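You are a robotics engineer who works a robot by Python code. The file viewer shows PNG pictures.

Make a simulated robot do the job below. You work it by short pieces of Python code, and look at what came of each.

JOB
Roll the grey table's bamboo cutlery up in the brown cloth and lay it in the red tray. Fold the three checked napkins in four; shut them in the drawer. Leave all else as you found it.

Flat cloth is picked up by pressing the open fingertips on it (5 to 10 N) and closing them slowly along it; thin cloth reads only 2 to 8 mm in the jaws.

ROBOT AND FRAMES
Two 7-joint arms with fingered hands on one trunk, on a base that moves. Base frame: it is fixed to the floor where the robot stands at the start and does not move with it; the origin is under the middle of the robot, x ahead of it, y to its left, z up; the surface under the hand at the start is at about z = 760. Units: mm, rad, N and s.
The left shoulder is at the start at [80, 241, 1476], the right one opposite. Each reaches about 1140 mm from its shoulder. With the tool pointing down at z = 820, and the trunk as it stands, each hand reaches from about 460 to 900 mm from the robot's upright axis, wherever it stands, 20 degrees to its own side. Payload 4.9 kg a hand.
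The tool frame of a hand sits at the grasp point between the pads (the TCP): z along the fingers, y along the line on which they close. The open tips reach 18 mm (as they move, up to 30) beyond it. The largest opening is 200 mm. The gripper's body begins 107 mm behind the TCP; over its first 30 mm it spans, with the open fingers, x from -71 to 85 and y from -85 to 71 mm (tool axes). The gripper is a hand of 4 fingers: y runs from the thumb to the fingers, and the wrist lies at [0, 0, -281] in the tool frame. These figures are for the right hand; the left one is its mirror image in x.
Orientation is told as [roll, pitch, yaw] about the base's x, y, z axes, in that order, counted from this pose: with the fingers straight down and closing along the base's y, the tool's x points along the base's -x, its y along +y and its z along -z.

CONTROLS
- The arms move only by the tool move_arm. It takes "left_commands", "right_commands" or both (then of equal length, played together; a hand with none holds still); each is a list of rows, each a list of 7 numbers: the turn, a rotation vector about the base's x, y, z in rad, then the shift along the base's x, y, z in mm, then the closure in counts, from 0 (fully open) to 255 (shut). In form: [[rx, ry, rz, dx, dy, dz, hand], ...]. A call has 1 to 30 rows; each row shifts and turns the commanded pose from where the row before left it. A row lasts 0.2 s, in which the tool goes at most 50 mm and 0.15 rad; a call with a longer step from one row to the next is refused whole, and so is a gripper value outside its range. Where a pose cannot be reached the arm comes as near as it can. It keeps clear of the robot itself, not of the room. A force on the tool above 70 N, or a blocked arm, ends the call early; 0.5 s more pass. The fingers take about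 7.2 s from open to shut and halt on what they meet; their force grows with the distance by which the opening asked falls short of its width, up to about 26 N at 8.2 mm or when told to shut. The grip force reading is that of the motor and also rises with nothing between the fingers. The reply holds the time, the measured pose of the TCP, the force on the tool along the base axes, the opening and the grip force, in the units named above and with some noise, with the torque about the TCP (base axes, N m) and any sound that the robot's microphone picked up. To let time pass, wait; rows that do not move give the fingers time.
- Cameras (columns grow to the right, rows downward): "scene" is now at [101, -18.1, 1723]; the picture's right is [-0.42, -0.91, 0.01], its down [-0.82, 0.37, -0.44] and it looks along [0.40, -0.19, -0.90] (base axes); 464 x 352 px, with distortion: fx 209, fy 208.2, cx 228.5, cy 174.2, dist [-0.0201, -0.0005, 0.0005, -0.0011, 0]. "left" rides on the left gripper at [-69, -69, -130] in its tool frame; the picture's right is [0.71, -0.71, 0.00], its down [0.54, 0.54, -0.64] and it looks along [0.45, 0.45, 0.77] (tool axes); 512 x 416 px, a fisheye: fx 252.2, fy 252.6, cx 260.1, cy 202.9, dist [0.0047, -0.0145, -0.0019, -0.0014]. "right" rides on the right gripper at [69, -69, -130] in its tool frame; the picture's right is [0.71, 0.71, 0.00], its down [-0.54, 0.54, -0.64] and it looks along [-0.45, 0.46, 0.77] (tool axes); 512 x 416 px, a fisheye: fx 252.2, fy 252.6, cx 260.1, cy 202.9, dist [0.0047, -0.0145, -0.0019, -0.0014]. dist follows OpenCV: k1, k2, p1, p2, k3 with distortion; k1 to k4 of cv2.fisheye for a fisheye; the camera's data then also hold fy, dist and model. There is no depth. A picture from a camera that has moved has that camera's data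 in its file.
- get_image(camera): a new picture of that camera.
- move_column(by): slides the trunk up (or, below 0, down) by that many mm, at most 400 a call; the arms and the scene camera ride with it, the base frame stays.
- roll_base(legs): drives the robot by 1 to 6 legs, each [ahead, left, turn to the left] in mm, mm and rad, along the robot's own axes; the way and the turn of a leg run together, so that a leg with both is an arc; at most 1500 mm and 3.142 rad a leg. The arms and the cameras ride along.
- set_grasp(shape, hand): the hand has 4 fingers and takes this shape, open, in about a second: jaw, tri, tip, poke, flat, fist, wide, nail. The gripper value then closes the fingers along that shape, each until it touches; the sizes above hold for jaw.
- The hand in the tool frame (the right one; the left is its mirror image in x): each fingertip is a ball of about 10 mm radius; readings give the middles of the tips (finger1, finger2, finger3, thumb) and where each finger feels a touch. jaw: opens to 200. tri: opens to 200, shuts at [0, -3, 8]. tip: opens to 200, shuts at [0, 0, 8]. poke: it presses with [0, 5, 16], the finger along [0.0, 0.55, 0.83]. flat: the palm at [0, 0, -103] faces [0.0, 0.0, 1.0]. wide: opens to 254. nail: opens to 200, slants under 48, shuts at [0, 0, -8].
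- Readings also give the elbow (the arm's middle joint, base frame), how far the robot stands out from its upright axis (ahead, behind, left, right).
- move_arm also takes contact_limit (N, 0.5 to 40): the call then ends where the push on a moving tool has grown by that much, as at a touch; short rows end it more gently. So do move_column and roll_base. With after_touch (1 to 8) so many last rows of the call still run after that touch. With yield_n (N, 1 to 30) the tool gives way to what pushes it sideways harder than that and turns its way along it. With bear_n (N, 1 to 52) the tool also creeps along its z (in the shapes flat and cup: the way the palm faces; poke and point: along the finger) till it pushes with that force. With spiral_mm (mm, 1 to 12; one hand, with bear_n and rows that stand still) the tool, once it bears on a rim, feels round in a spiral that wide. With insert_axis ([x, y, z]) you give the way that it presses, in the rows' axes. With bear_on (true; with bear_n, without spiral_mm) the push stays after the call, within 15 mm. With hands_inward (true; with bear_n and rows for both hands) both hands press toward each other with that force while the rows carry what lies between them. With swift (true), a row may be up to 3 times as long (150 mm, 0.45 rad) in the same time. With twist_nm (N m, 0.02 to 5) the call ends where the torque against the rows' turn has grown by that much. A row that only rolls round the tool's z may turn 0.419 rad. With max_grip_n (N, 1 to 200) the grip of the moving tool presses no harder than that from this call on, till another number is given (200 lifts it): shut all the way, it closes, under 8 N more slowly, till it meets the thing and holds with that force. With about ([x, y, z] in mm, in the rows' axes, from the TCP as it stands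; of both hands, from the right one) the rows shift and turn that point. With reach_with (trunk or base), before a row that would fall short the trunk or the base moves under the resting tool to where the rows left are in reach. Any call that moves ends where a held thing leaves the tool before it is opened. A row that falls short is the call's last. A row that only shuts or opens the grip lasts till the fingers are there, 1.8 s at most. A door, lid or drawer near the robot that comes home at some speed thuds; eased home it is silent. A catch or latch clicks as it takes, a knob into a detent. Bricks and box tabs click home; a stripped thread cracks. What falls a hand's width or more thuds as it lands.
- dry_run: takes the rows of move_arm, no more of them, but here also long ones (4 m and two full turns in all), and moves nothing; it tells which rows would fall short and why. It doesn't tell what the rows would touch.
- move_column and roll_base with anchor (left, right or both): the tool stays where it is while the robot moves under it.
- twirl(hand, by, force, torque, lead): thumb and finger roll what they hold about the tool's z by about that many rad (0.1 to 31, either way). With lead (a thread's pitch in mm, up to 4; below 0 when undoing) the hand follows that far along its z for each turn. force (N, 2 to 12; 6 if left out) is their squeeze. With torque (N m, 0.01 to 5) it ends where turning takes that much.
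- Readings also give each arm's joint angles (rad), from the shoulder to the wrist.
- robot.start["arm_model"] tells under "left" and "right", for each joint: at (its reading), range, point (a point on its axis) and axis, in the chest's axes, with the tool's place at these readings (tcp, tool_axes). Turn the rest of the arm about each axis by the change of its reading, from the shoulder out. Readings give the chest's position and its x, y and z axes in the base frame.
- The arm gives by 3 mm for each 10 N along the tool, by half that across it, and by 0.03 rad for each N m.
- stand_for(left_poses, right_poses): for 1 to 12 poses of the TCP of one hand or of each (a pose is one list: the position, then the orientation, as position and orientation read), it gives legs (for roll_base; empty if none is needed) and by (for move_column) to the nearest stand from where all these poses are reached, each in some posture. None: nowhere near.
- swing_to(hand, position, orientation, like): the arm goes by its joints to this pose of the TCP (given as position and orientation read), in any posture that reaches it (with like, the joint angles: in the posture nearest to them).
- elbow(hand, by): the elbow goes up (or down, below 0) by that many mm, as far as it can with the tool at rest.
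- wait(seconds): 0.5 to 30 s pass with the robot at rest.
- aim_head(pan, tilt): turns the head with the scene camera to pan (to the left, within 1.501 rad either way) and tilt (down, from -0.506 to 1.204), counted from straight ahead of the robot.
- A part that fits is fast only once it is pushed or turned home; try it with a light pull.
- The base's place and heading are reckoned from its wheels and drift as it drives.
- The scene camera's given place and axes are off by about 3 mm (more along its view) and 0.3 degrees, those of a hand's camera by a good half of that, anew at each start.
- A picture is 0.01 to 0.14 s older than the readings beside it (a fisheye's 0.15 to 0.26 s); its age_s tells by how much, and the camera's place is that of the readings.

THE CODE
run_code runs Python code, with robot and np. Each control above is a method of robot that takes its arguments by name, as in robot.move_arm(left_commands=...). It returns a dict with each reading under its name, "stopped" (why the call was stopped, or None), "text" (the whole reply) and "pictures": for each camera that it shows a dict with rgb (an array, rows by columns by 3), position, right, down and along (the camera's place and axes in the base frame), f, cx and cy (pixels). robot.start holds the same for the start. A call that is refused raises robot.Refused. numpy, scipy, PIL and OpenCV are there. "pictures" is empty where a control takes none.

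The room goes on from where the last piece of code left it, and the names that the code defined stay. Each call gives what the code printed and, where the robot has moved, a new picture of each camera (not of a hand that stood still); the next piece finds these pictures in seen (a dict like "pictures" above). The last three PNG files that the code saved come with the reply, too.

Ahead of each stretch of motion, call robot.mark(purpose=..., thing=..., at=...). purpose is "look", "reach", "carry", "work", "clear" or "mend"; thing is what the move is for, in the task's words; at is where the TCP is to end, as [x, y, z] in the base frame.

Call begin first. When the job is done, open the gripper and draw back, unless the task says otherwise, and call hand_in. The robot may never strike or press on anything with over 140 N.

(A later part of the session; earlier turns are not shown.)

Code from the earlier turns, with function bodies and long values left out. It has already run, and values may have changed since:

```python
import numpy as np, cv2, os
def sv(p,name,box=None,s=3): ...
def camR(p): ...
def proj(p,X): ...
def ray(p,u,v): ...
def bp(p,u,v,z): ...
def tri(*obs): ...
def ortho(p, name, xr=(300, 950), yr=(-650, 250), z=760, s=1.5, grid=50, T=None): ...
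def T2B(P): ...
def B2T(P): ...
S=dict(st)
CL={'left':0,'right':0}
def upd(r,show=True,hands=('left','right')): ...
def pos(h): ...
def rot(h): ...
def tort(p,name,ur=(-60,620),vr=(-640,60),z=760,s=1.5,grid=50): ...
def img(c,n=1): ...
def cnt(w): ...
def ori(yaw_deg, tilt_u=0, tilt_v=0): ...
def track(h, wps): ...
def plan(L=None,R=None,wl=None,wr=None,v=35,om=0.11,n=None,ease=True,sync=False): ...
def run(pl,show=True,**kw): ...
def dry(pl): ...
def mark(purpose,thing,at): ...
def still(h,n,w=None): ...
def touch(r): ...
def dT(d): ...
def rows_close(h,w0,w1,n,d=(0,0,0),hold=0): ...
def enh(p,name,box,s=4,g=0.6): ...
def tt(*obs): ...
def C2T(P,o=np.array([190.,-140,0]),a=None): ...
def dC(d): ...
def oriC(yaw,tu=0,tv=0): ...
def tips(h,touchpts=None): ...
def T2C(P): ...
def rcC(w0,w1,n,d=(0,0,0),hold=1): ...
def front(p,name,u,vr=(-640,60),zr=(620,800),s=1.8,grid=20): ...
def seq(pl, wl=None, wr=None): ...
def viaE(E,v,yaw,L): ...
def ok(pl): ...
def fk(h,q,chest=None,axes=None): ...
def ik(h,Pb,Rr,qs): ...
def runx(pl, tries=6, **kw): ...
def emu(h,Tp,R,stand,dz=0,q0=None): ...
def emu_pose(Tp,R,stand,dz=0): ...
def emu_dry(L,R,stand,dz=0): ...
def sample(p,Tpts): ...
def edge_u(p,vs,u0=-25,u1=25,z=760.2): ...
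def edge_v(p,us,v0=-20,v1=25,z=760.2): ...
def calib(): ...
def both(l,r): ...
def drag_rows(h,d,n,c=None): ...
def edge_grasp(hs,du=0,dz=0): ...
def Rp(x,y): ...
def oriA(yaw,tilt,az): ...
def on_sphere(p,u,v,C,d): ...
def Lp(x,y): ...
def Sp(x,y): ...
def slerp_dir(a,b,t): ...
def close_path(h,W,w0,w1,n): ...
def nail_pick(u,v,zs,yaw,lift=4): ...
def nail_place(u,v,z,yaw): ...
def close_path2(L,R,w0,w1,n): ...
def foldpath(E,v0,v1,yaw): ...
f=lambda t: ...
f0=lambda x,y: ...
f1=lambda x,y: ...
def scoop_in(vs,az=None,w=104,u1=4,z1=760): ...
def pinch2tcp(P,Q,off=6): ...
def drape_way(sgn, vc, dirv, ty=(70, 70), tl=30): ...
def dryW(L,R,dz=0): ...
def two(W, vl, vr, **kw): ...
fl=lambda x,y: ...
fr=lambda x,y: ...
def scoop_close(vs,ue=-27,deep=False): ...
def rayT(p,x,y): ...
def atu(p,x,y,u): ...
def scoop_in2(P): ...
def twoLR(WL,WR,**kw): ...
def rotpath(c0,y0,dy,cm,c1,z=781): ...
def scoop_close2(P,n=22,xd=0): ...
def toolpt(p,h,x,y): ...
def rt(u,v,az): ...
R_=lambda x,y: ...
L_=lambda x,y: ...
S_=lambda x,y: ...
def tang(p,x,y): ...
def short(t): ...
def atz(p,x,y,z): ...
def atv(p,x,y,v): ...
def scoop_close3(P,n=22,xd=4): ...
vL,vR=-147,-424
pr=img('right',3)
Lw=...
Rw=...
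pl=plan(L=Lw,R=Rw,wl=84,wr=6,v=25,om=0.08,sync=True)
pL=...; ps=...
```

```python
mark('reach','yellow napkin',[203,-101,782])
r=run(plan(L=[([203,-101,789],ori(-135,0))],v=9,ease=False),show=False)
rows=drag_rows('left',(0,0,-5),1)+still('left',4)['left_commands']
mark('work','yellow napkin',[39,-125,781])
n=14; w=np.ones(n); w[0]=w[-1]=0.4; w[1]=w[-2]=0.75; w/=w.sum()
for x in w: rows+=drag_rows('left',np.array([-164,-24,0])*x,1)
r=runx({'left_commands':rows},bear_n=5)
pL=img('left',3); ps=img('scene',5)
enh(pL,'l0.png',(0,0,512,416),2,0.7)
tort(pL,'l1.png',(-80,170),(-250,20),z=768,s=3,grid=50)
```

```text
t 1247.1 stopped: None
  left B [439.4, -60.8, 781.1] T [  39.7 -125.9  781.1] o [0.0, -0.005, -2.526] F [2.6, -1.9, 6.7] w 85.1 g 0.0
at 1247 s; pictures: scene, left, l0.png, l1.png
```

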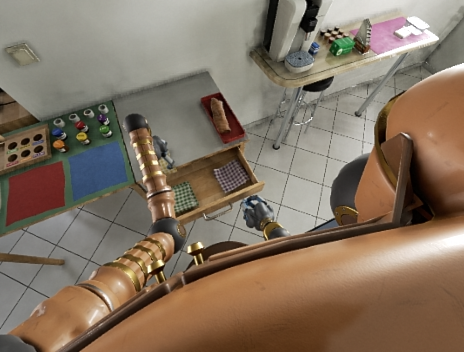

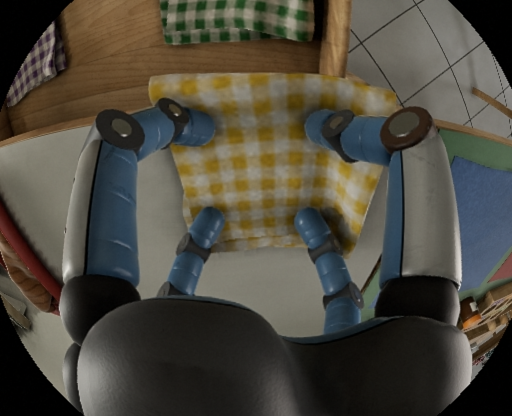

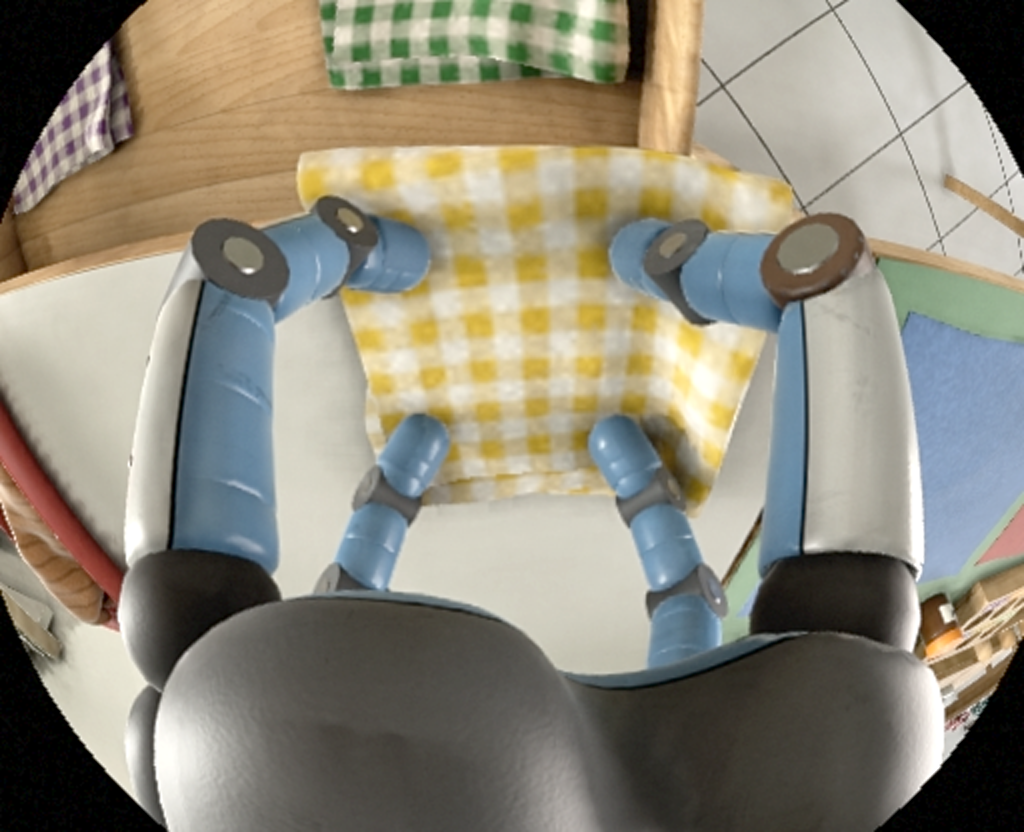

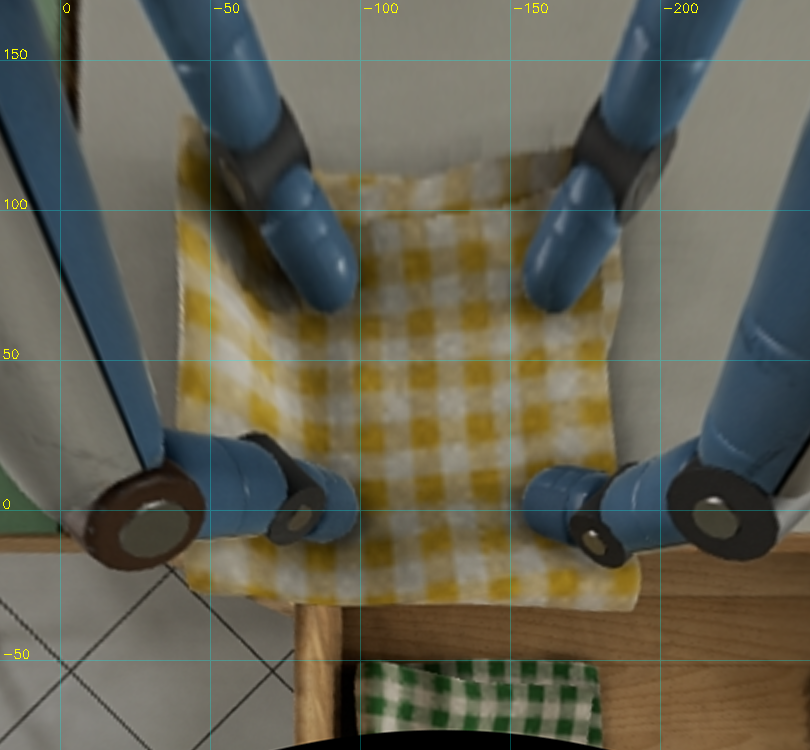

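```python
r=runx({'left_commands':drag_rows('left',(-5,0,0),1)+drag_rows('left',(0,0,6),1)})
vY=-117
Lw=[([30,-124,812],ori(-135,6)),([-25,-119,824],ori(-135,28)),([-47,vY,797],ori(-135,45)),([-42,vY,764],ori(-135,50))]
pl=plan(L=Lw,wl=104,v=18,om=0.09)
pl['left_commands'][0][6]=CL['left']; pl['left_commands'][1][6]=CL['left']
if ok(pl):
    mark('reach','yellow napkin',[20,vY,760])
    r=runx(pl)
    p1=pL; pL=img('left',3)
    enh(pL,'l0.png',(0,0,512,416),2,0.6)
```

```text
t 1248.1 stopped: None
  left B [433.4, -58.4, 783.3] T [  33.3 -124.5  783.3] o [-0.003, -0.009, -2.525] F [0.5, -2.1, -1.2] w 84.5 g 0.1
dry: 14 every row is in reach
left fingertips at the last pose, as now bent (base frame): [[337.0, -71.0, 731.0], [383.0, -80.0, 788.0], [396.0, -7.0, 788.0], [349.0, 1.0, 732.0]]
t 1251.4 stopped: None
  left B [359.7, -37.8, 765.0] T [ -42.8 -116.9  765. ] o [0.707, 0.578, -2.306] F [1.2, -1.6, -2.5] w 104.0 g 0.0
at 1251 s; pictures: scene, left, l0.png
```

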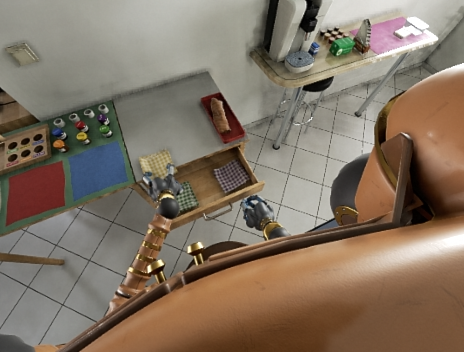

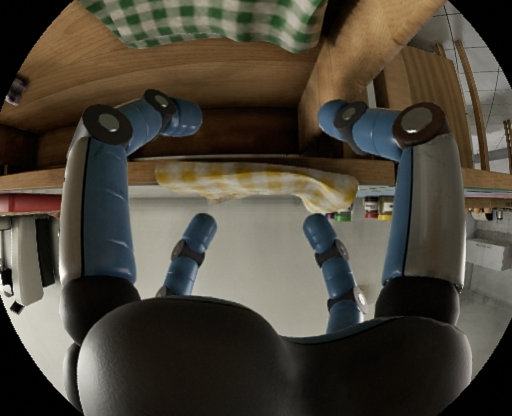

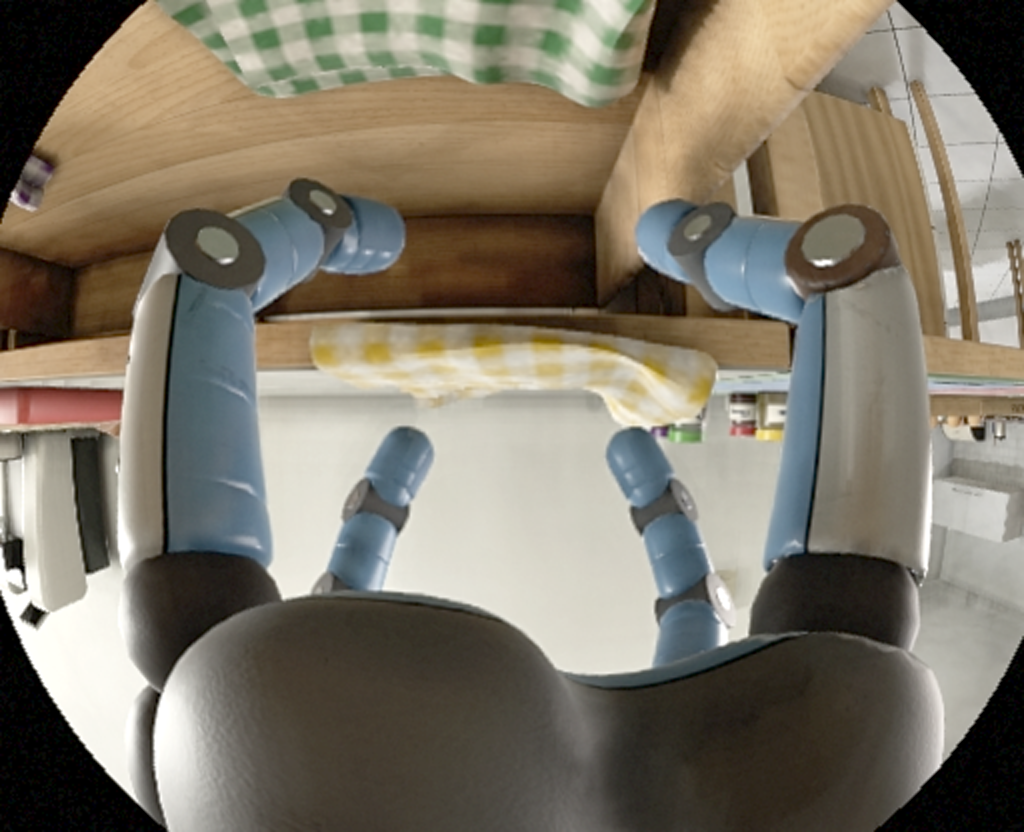

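```python
print(atu(pL,260,162,-35),atu(pL,157,165,-35),atu(pL,356,178,-35))
r=run(plan(L=[([-20,vY,761],ori(-135,50)),([20,vY,760],ori(-135,50))],v=15),contact_limit=10)
if not r['stopped']:
    pl=scoop_close3({'left':(vY,-21)}); pl['left_commands']+=[[0,0,0,0,0,0,255]]*4
    r=runx(pl,max_grip_n=12)
print(S['left_fingertips'])
pL=img('left',3); enh(pL,'l0.png',(100,80,420,320),3,0.6)
```

```text
[ -35.  -117.2  745.8] [ -35.  -190.9  746.4] [-35.  -48.9 755.9]
t 1254.5 stopped: None
  left B [422.2, -49.0, 759.5] T [  20.7 -117.2  759.5] o [0.696, 0.572, -2.321] F [2.6, 1.1, -2.9] w 104.0 g 0.1
t 1260.4 stopped: None
  left B [381.1, -41.5, 779.5] T [ -21.1 -116.9  779.5] o [0.696, 0.572, -2.321] F [1.7, -1.5, -0.8] w 23.8 g 12.0
[[-12.4, -1.7, 4.0], [0.8, 11.7, 3.4], [12.4, 1.4, 2.9], [0.2, -15.3, 4.5]]
at 1260 s; pictures: scene, left, l0.png
```

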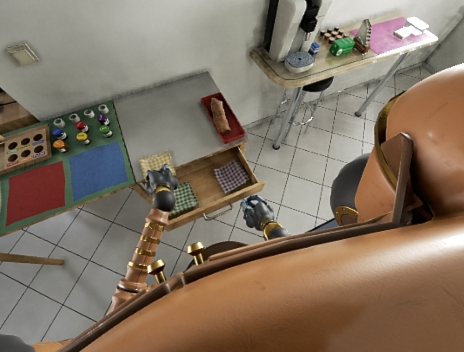

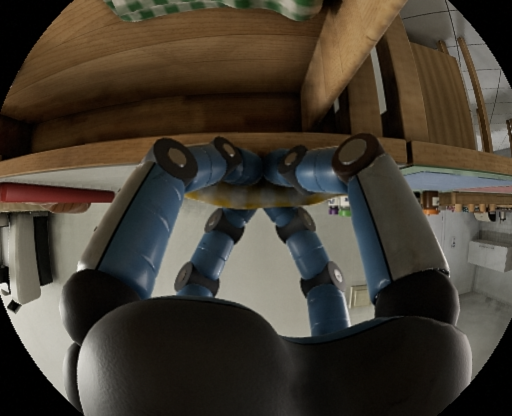

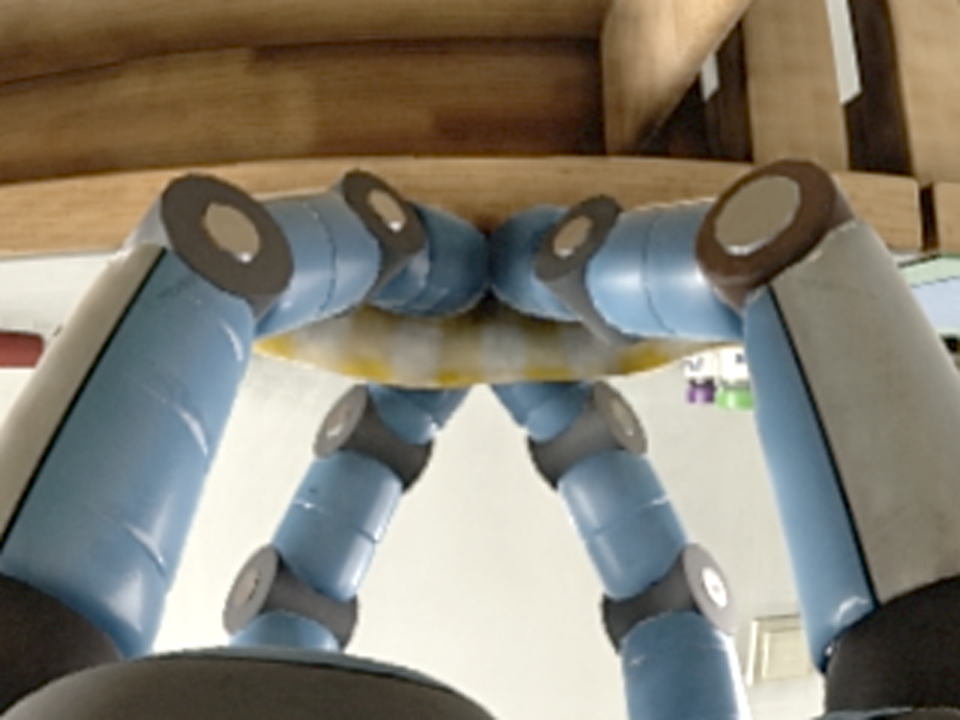

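```python
vY=-291
Lw=[([-28,-117,820],ori(-135,42)),([-45,-122,865],ori(-135,30)),([-60,-200,872],ori(-135,25)),([-52,-278,852],ori(-135,24)),([-42,vY,826],ori(-135,24))]
PW=[(-29,808,25),(-28,795,25),(-45,783,24),(-74,762,21),(-112,722,15),(-139,690,10),(-150,677,6),(-158,673,3)]
Lw2=[([u,vY,z],ori(-135,t)) for u,z,t in PW]
if ok(plan(L=Lw+Lw2,v=20)):
    mark('carry','yellow napkin',[-158,vY,673])
    r=runx(plan(L=Lw,v=14,om=0.07))
    pL=img('left',3); pr=img('right',3); ps=img('scene',3)
    enh(pL,'l0.png',(0,0,512,416),2,0.6); enh(ps,'s0.png',(110,100,280,240),5,0.8)
```

```text
dry: 27 every row is in reach
left fingertips at the last pose, as now bent (base frame): [[206.0, -195.0, 669.0], [224.0, -199.0, 671.0], [227.0, -184.0, 671.0], [208.0, -177.0, 669.0]]
t 1265.4 stopped: None
  left B [330.7, -209.6, 826.9] T [ -41.8 -291.1  826.9] o [0.305, 0.29, -2.48] F [2.4, -0.6, 0.1] w 23.4 g 11.3
at 1266 s; pictures: scene, left, l0.png, s0.png
```

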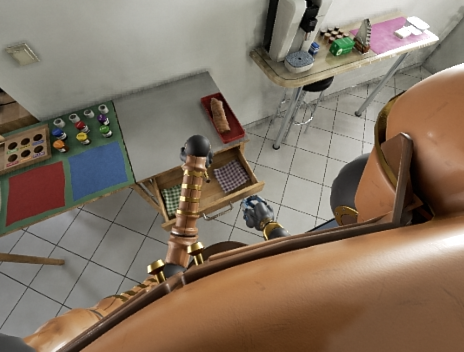

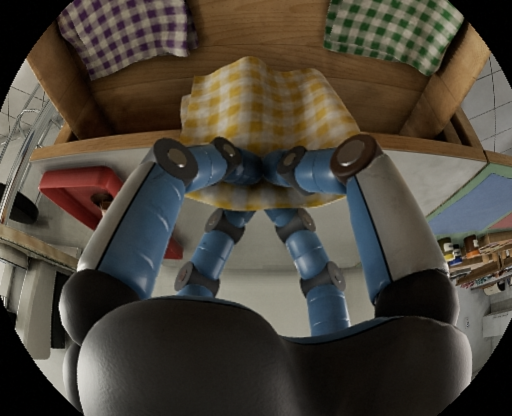

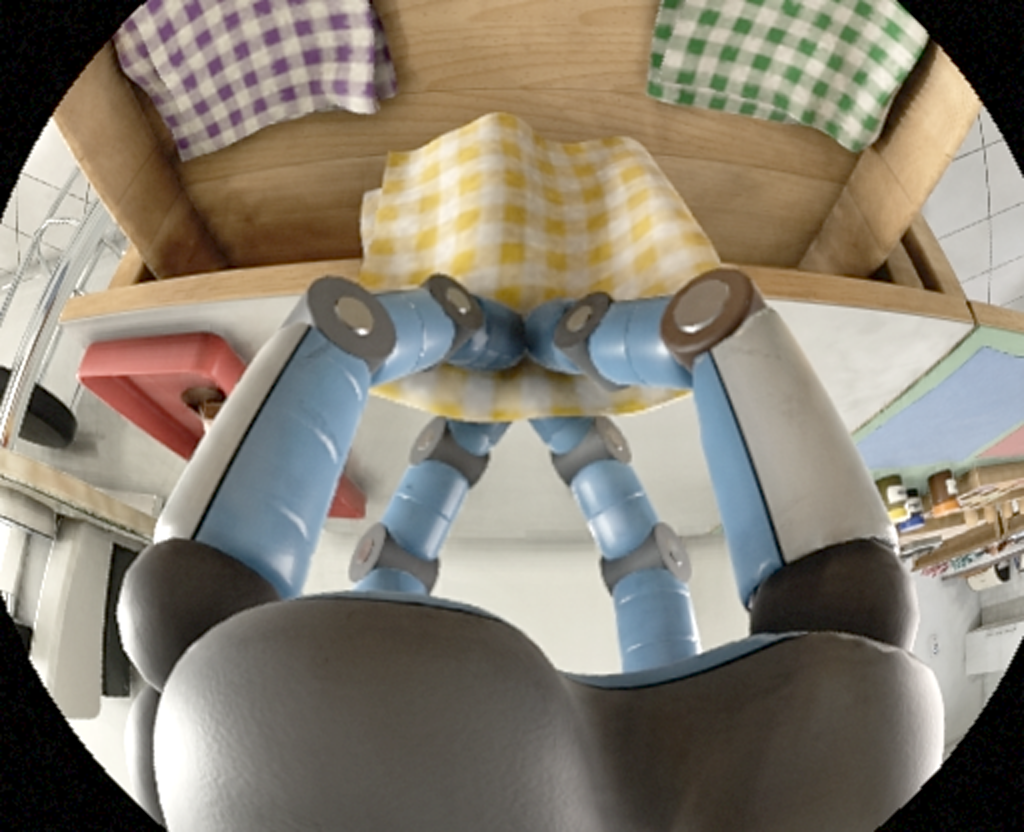

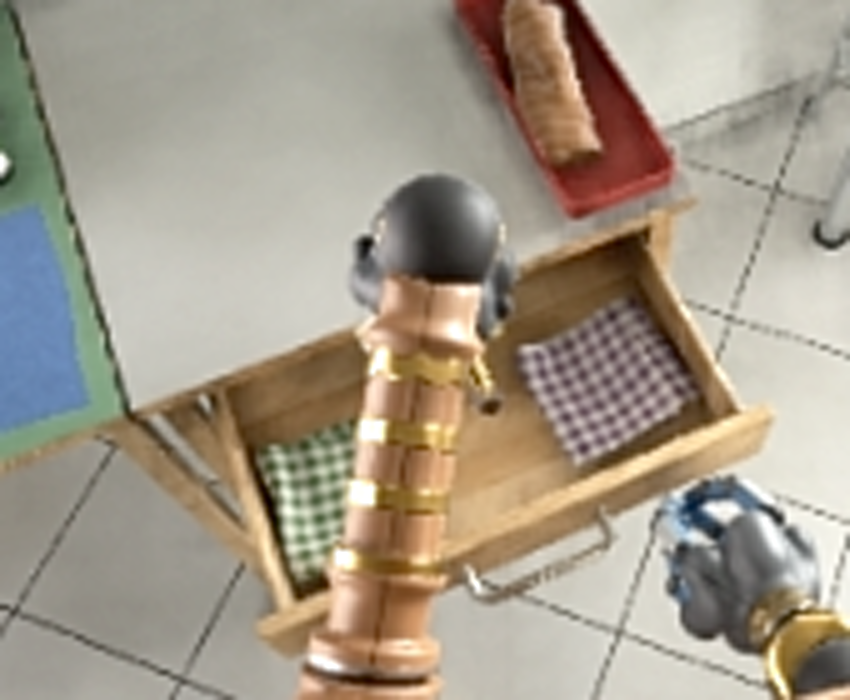

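```python
vY=-294
Lw2=[([u,vY,z],ori(-135,t)) for u,z,t in PW]
r=runx(plan(L=Lw2,v=10,om=0.06))
pL=img('left',3); ps=img('scene',3)
enh(pL,'l0.png',(0,0,512,416),2,0.6); enh(ps,'s0.png',(110,100,280,240),5,0.8)
```

```text
t 1270.8 stopped: None
  left B [215.8, -192.1, 672.5] T [-158.  -293.7  672.5] o [0.04, 0.037, -2.529] F [3.9, -0.8, 0.4] w 23.4 g 11.7
at 1271 s; pictures: scene, left, l0.png, s0.png
```

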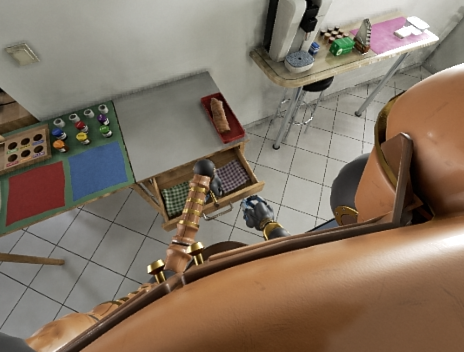

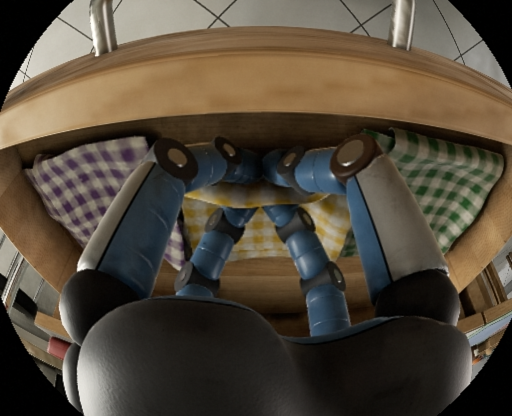

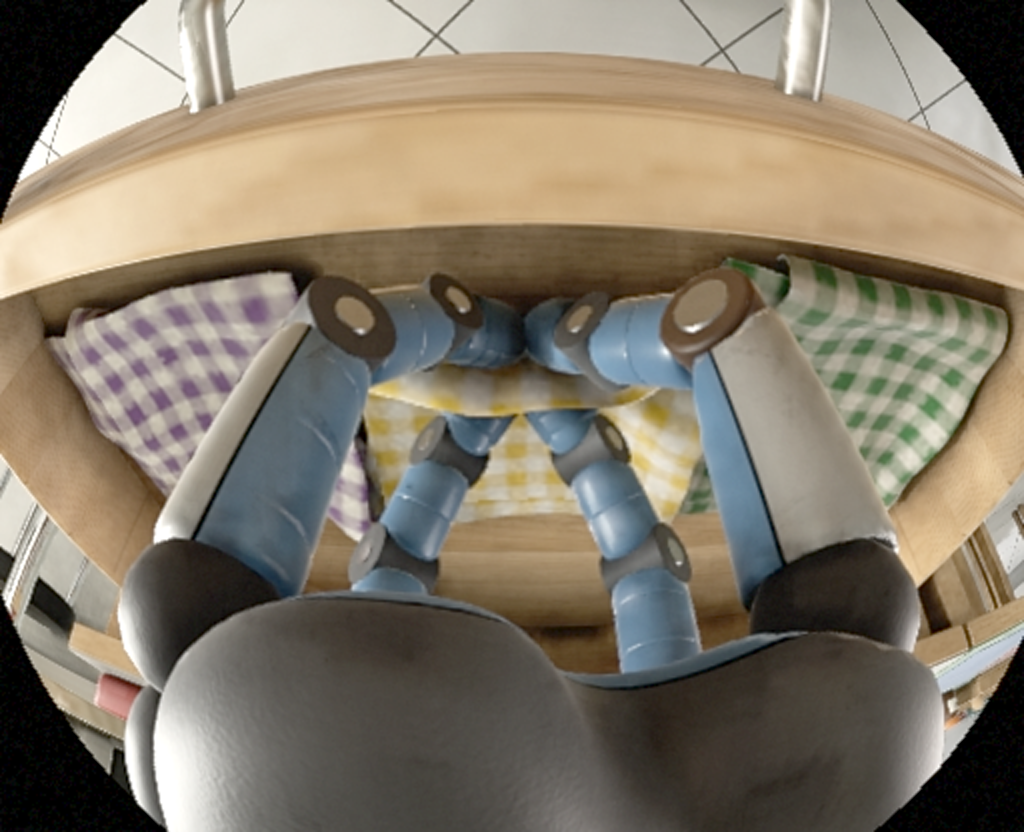

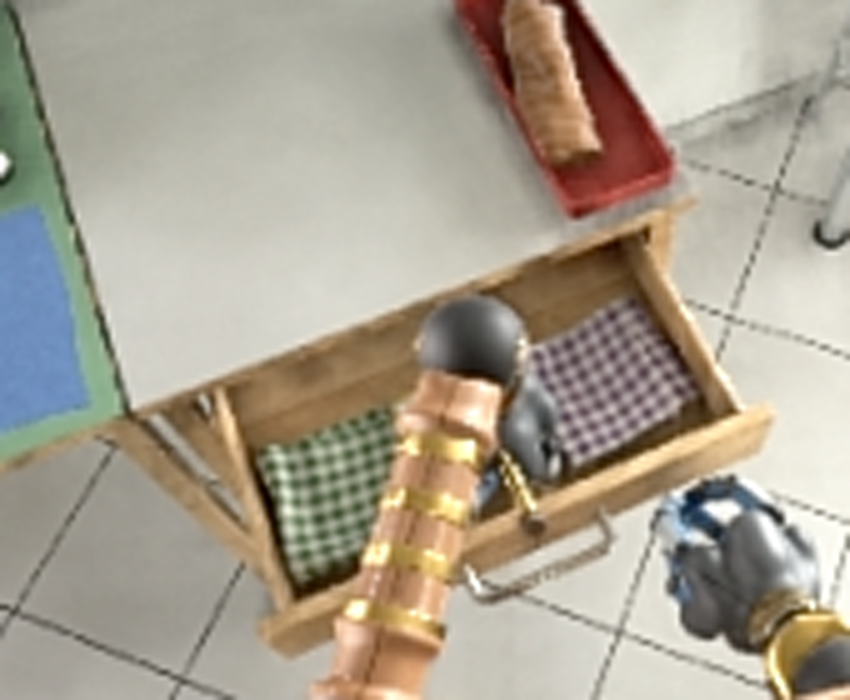

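```python
mark('clear','yellow napkin',[-175,vY,810])
r=runx({'left_commands':rows_close('left',14,52,7,d=(-2,0,7),hold=1)})
r=runx(plan(L=[([-162,vY,705],ori(-135,4)),([-165,vY,745],ori(-135,5)),([-172,vY+4,810],ori(-135,3))],v=12))
pL=img('left',5); ps=img('scene',3)
enh(pL,'l0.png',(0,0,512,416),2,0.6); tort(pL,'l1.png',(-260,20),(-560,-30),z=662,s=2,grid=50)
```

```text
t 1272.7 stopped: None
  left B [213.7, -192.7, 679.5] T [-160.  -294.6  679.5] o [0.04, 0.037, -2.531] F [3.4, -0.5, -2.2] w 51.2 g 0.1
t 1275.9 stopped: None
  left B [203.0, -185.9, 810.3] T [-171.7 -289.8  810.3] o [0.037, 0.031, -2.532] F [1.8, -1.5, -0.6] w 51.2 g 0.0
at 1276 s; pictures: scene, left, l0.png, l1.png
```

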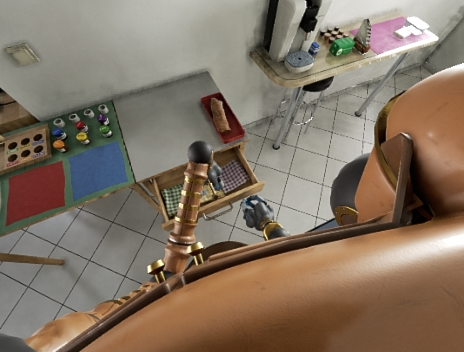

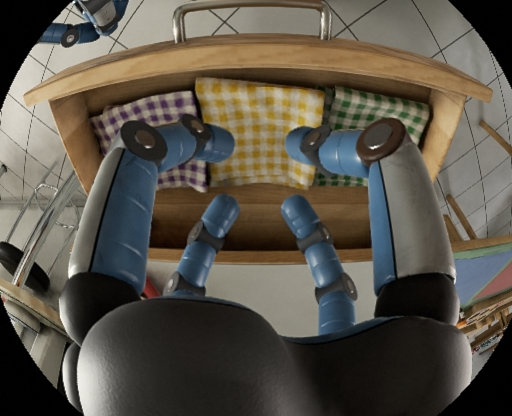

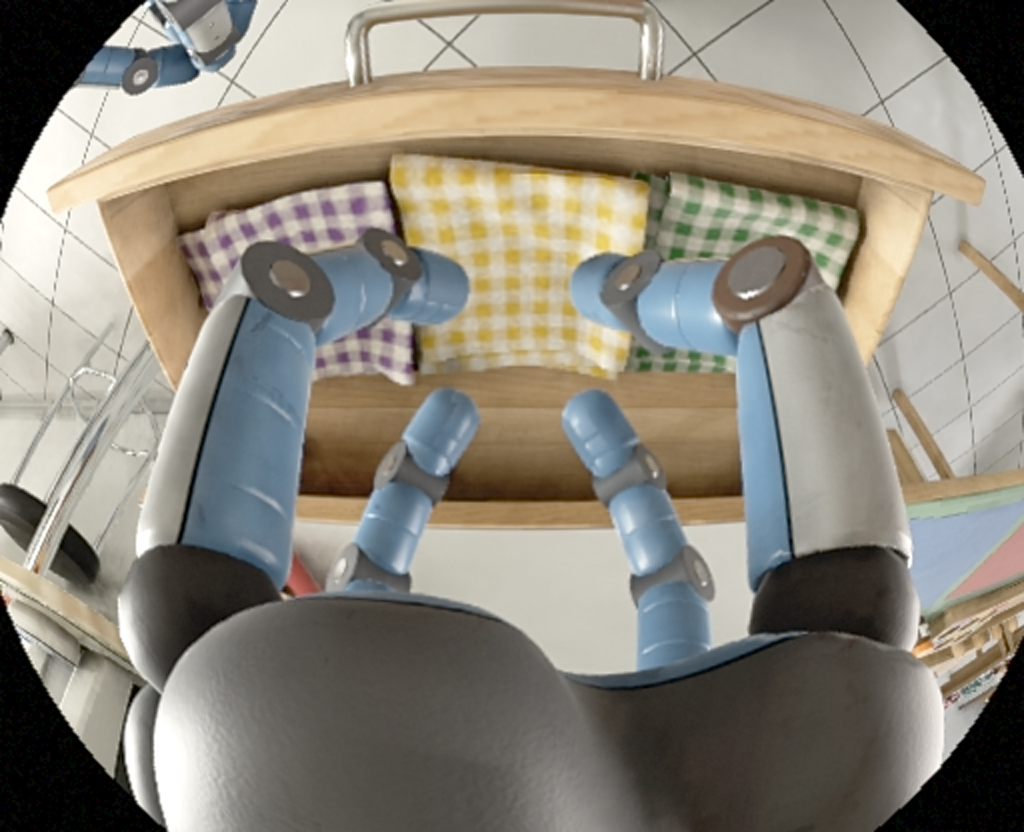

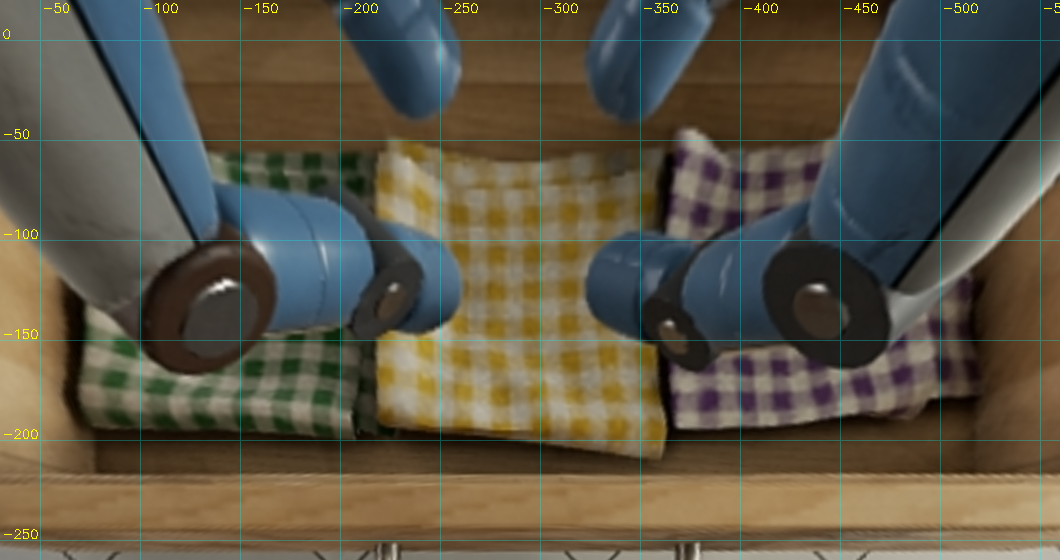

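```python
Rw=[([-277,-434,688],ori(-45,52)),([-170,-432,684],ori(-45,66)),([-60,-432,682],ori(-45,81)),([-6,-432,681],ori(-45,85))]
Lw=[([-178,-262,845],ori(-135,5)),([-195,-130,895],ori(-135,12)),([-215,-10,920],ori(-135,18)),([-220,20,925],ori(-135,20))]
pl=plan(L=Lw,R=Rw,wl=110,v=15,om=0.07)
if ok(pl):
    mark('work','drawer',[12,-432,681])
    r=run(pl)
    print(r.get('sound'),[k for k in r if 'sound' in k or 'hear' in k])
    pr=img('right',3); enh(pr,'r0.png',(0,0,512,416),2,0.6)
```

```text
dry: 25 every row is in reach
left fingertips at the last pose, as now bent (base frame): [[184.0, 107.0, 909.0], [230.0, 99.0, 926.0], [239.0, 148.0, 926.0], [192.0, 156.0, 909.0]]
right fingertips at the last pose, as now bent (base frame): [[350.0, -347.0, 671.0], [351.0, -349.0, 688.0], [348.0, -366.0, 689.0], [347.0, -365.0, 672.0]]
t 1286.4 stopped: None
  left B [208.3, 127.9, 924.9] T [-220.5   20.2  924.9] o [0.25, 0.25, -2.494] F [2.4, -0.2, 0.2] w 109.6 g 0.0
  right B [341.5, -355.3, 680.4] T [  -6.1 -432.8  680.4] o [1.445, -0.782, -1.655] F [-1.0, 0.2, -2.4] w 9.2 g 3.0
None []
at 1286 s; pictures: scene, right, left, r0.png
```

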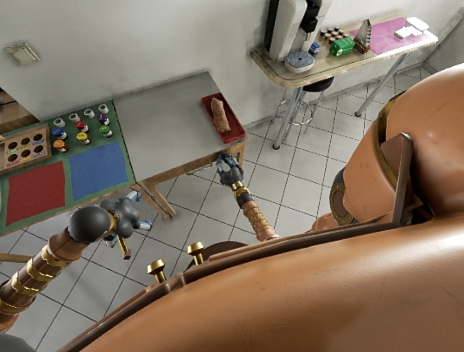

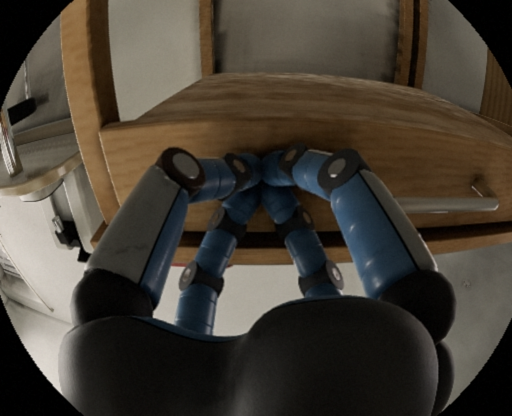

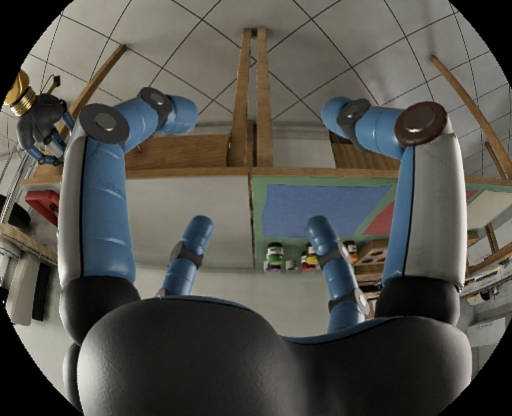

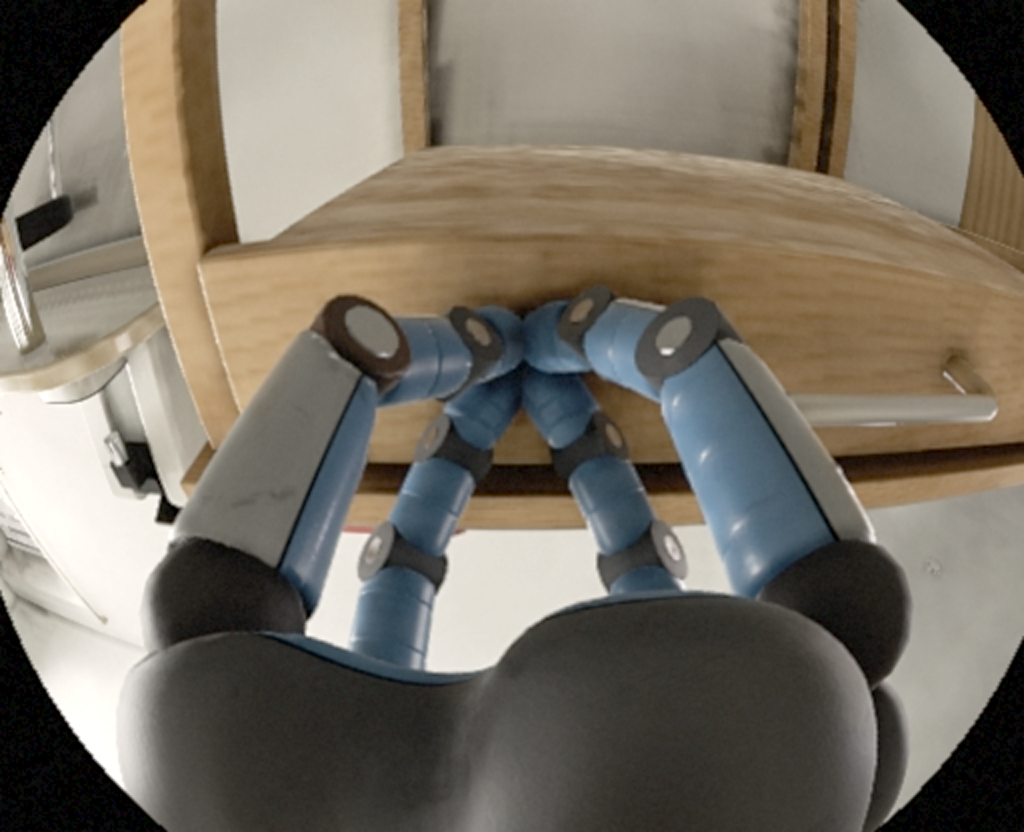

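```python
r=run({'right_commands':drag_rows('right',(28,0,0),14)},contact_limit=10)
print(r['text'][:200]); print(r['right_fingertips'])
pr=img('right',3); enh(pr,'r0.png',(0,0,512,416),2,0.6)
```

```text
t 1289.8 stopped: stopped in row 14 (right hand): the force on the tool changed by as much as was asked; the commanded pose now lies on the row's line, as far along as the tool got
  right B [364.1, -358.0, 679.3] T [  16.6 -431.6  679.3] o [1.443, -0.782, -1.655] F [-2.2, -2.0, -2.1] w 9.2 g 2.9
time: 1289.8
left_position: [208.4, 127.7, 925.0]
left_orientation: [0.248, 0.25, -2.492]
left_ft_force: [2.3, -0.2, 0.0]
left_moment: [-0.02, 0.38, 0.08]
left_width: 109.6
left_grasp_force: 0.0
left_
[[13.4, 0.3, 7.5], [0.3, 11.2, 5.6], [-12.9, 0.2, 5.8], [0.0, -11.8, 7.4]]
at 1290 s; pictures: scene, right, r0.png
```

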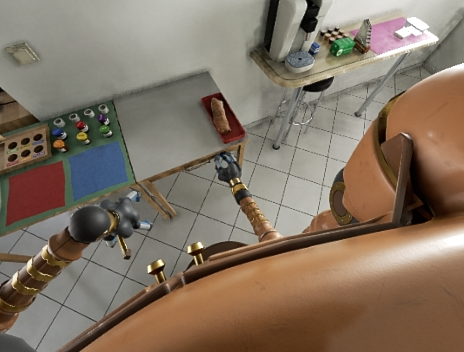

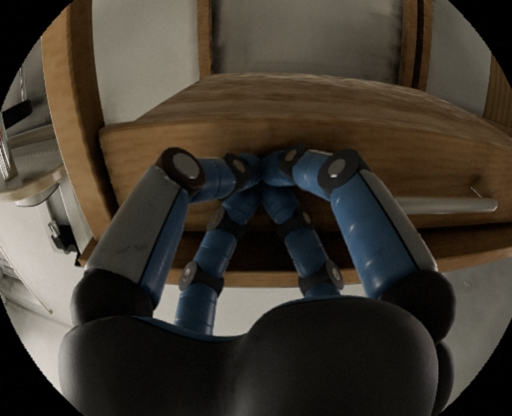

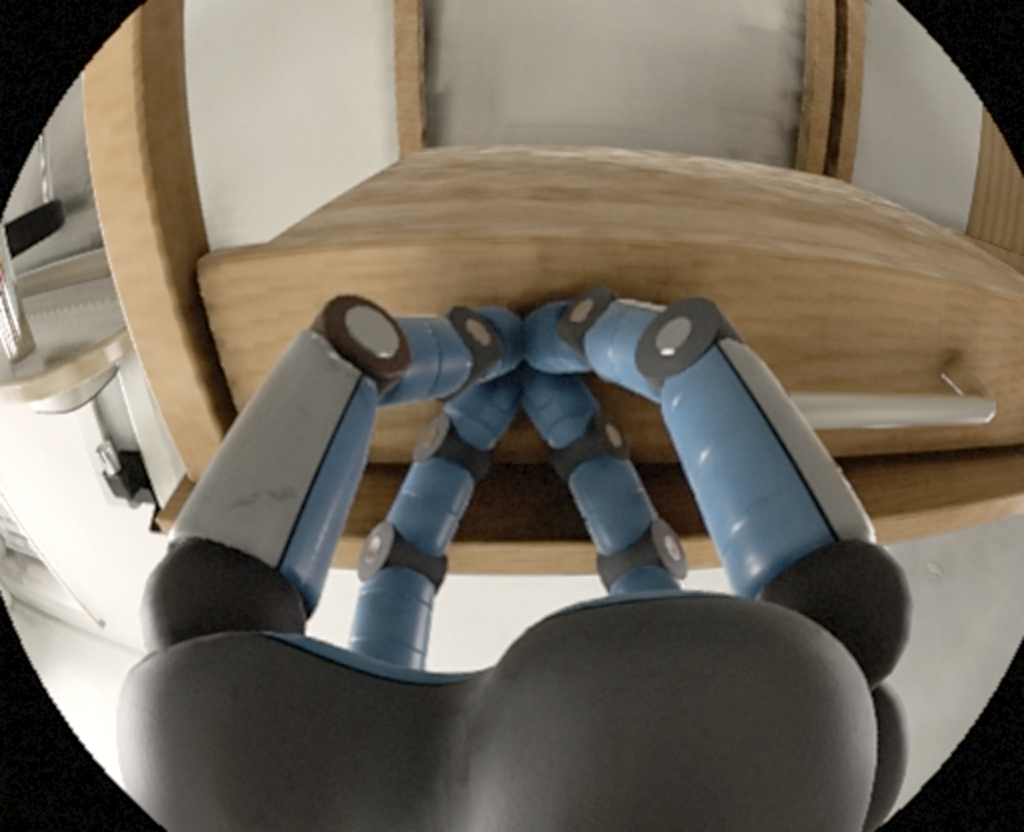

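```python
Rw=[([-50,-434,682],ori(-45,83)),([-140,-440,715],ori(-45,64)),([-200,-450,810],ori(-45,38)),([-215,-460,915],ori(-45,20))]
pl=plan(R=Rw,wr=110,v=22,om=0.09)
for row in pl['right_commands'][:3]: row[6]=CL['right']
if ok(pl):
    mark('clear','drawer',[-215,-460,915])
    r=run(pl)
    pr=img('right',5); pL=img('left',5); ps=img('scene',5)
    enh(pr,'r0.png',(0,0,512,416),2,0.7); enh(ps,'s0.png',(0,40,300,260),3.5,0.8); enh(pL,'l0.png',(0,0,512,416),2,0.7)
```

```text
dry: 20 every row is in reach
right fingertips at the last pose, as now bent (base frame): [[127.0, -337.0, 907.0], [142.0, -341.0, 913.0], [140.0, -358.0, 914.0], [124.0, -354.0, 907.0]]
t 1295.0 stopped: None
  right B [132.1, -347.3, 915.8] T [-213.7 -461.   915.8] o [0.255, -0.246, -0.993] F [0.8, -1.3, -0.2] w 110.2 g 0.1
at 1295 s; pictures: scene, right, r0.png, s0.png, l0.png
```

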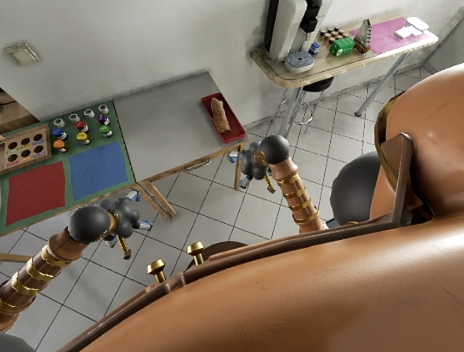

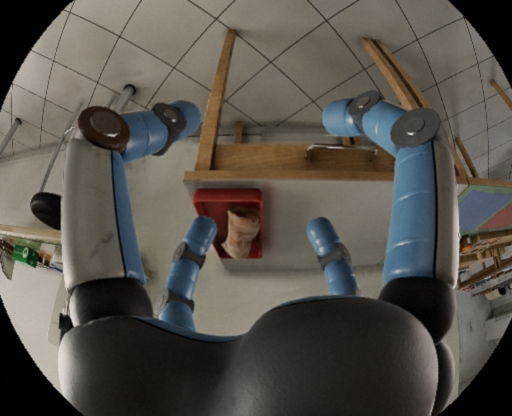

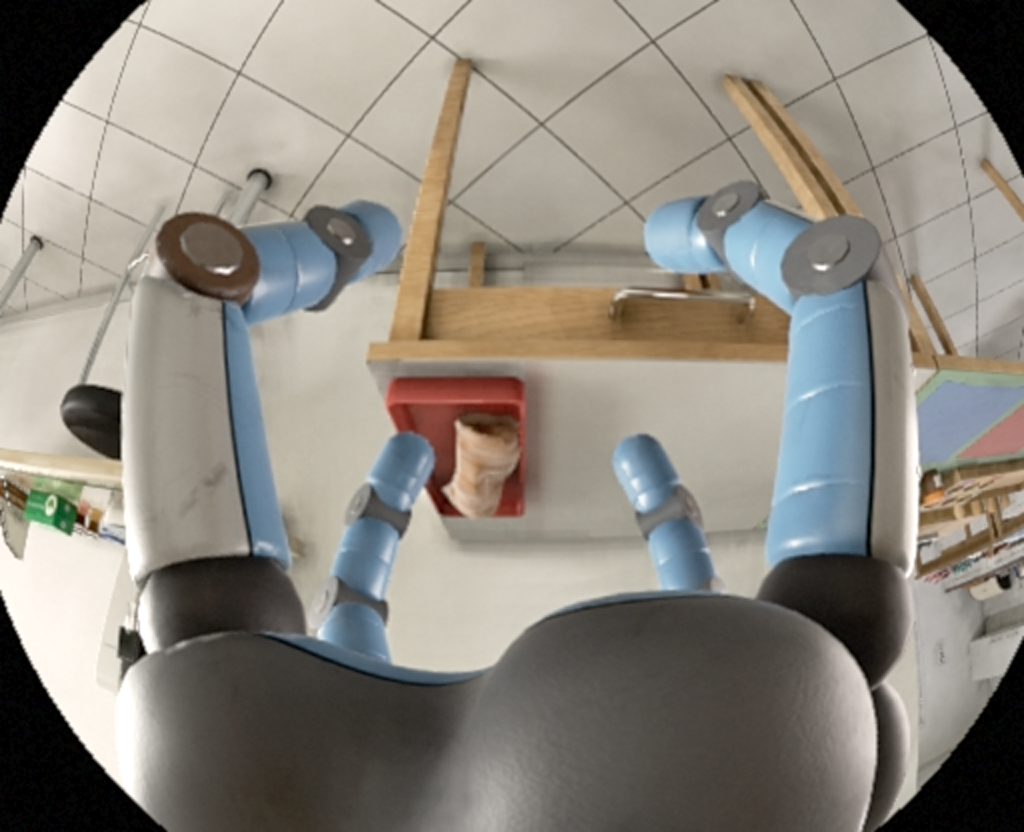

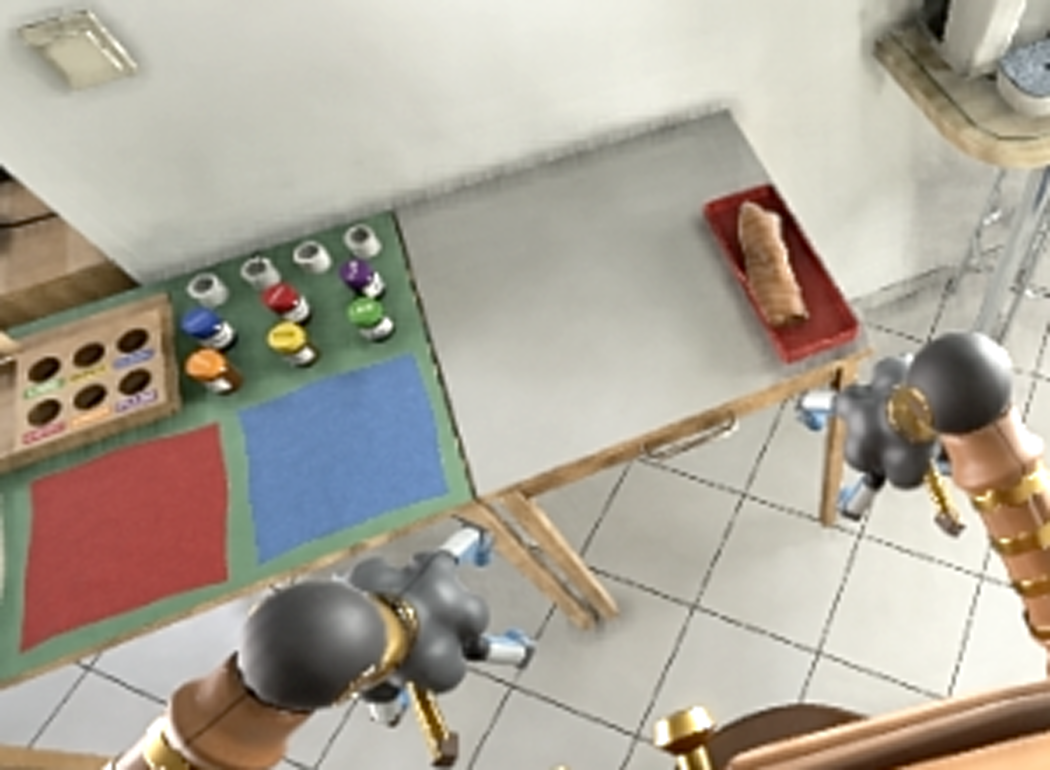

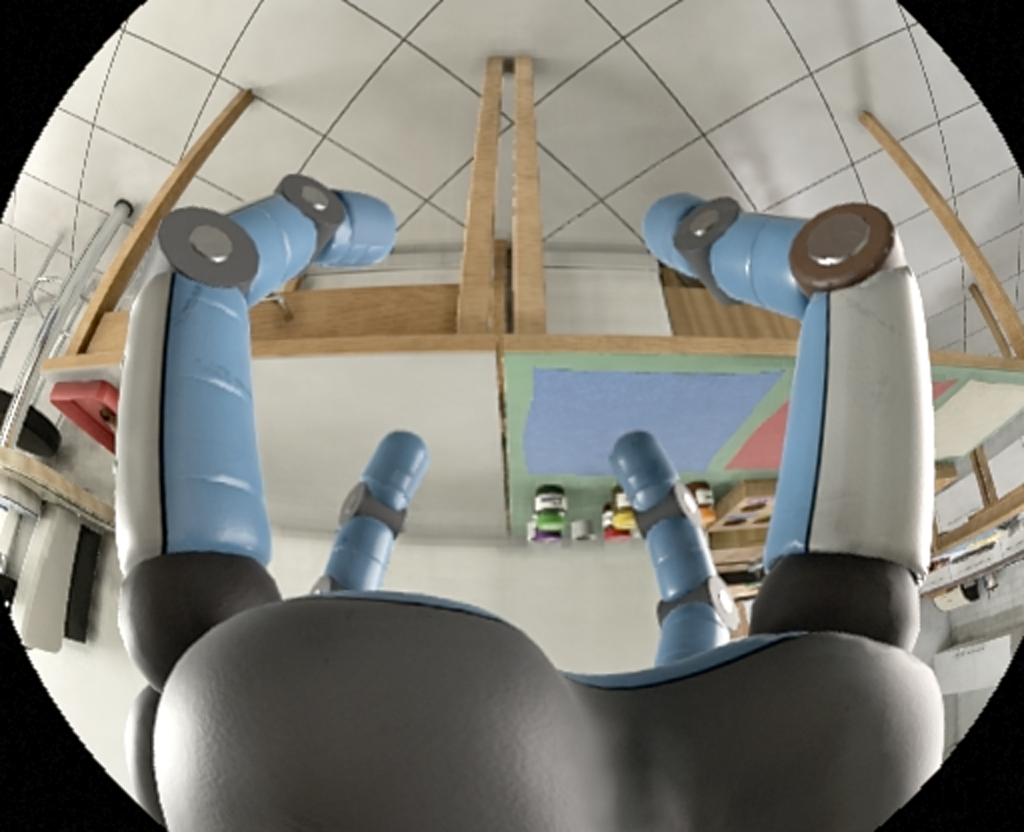

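```python
print('bar now (was u=-4):',atz(pr,340,146.7,680))
enh(pr,'r0.png',(170,120,400,280),4.5,0.7); enh(ps,'s0.png',(185,80,265,160),10,0.8)
```

```text
bar now (was u=-4): [  -1.5 -307.5  680. ]
at 1295 s; pictures: r0.png, s0.png
```

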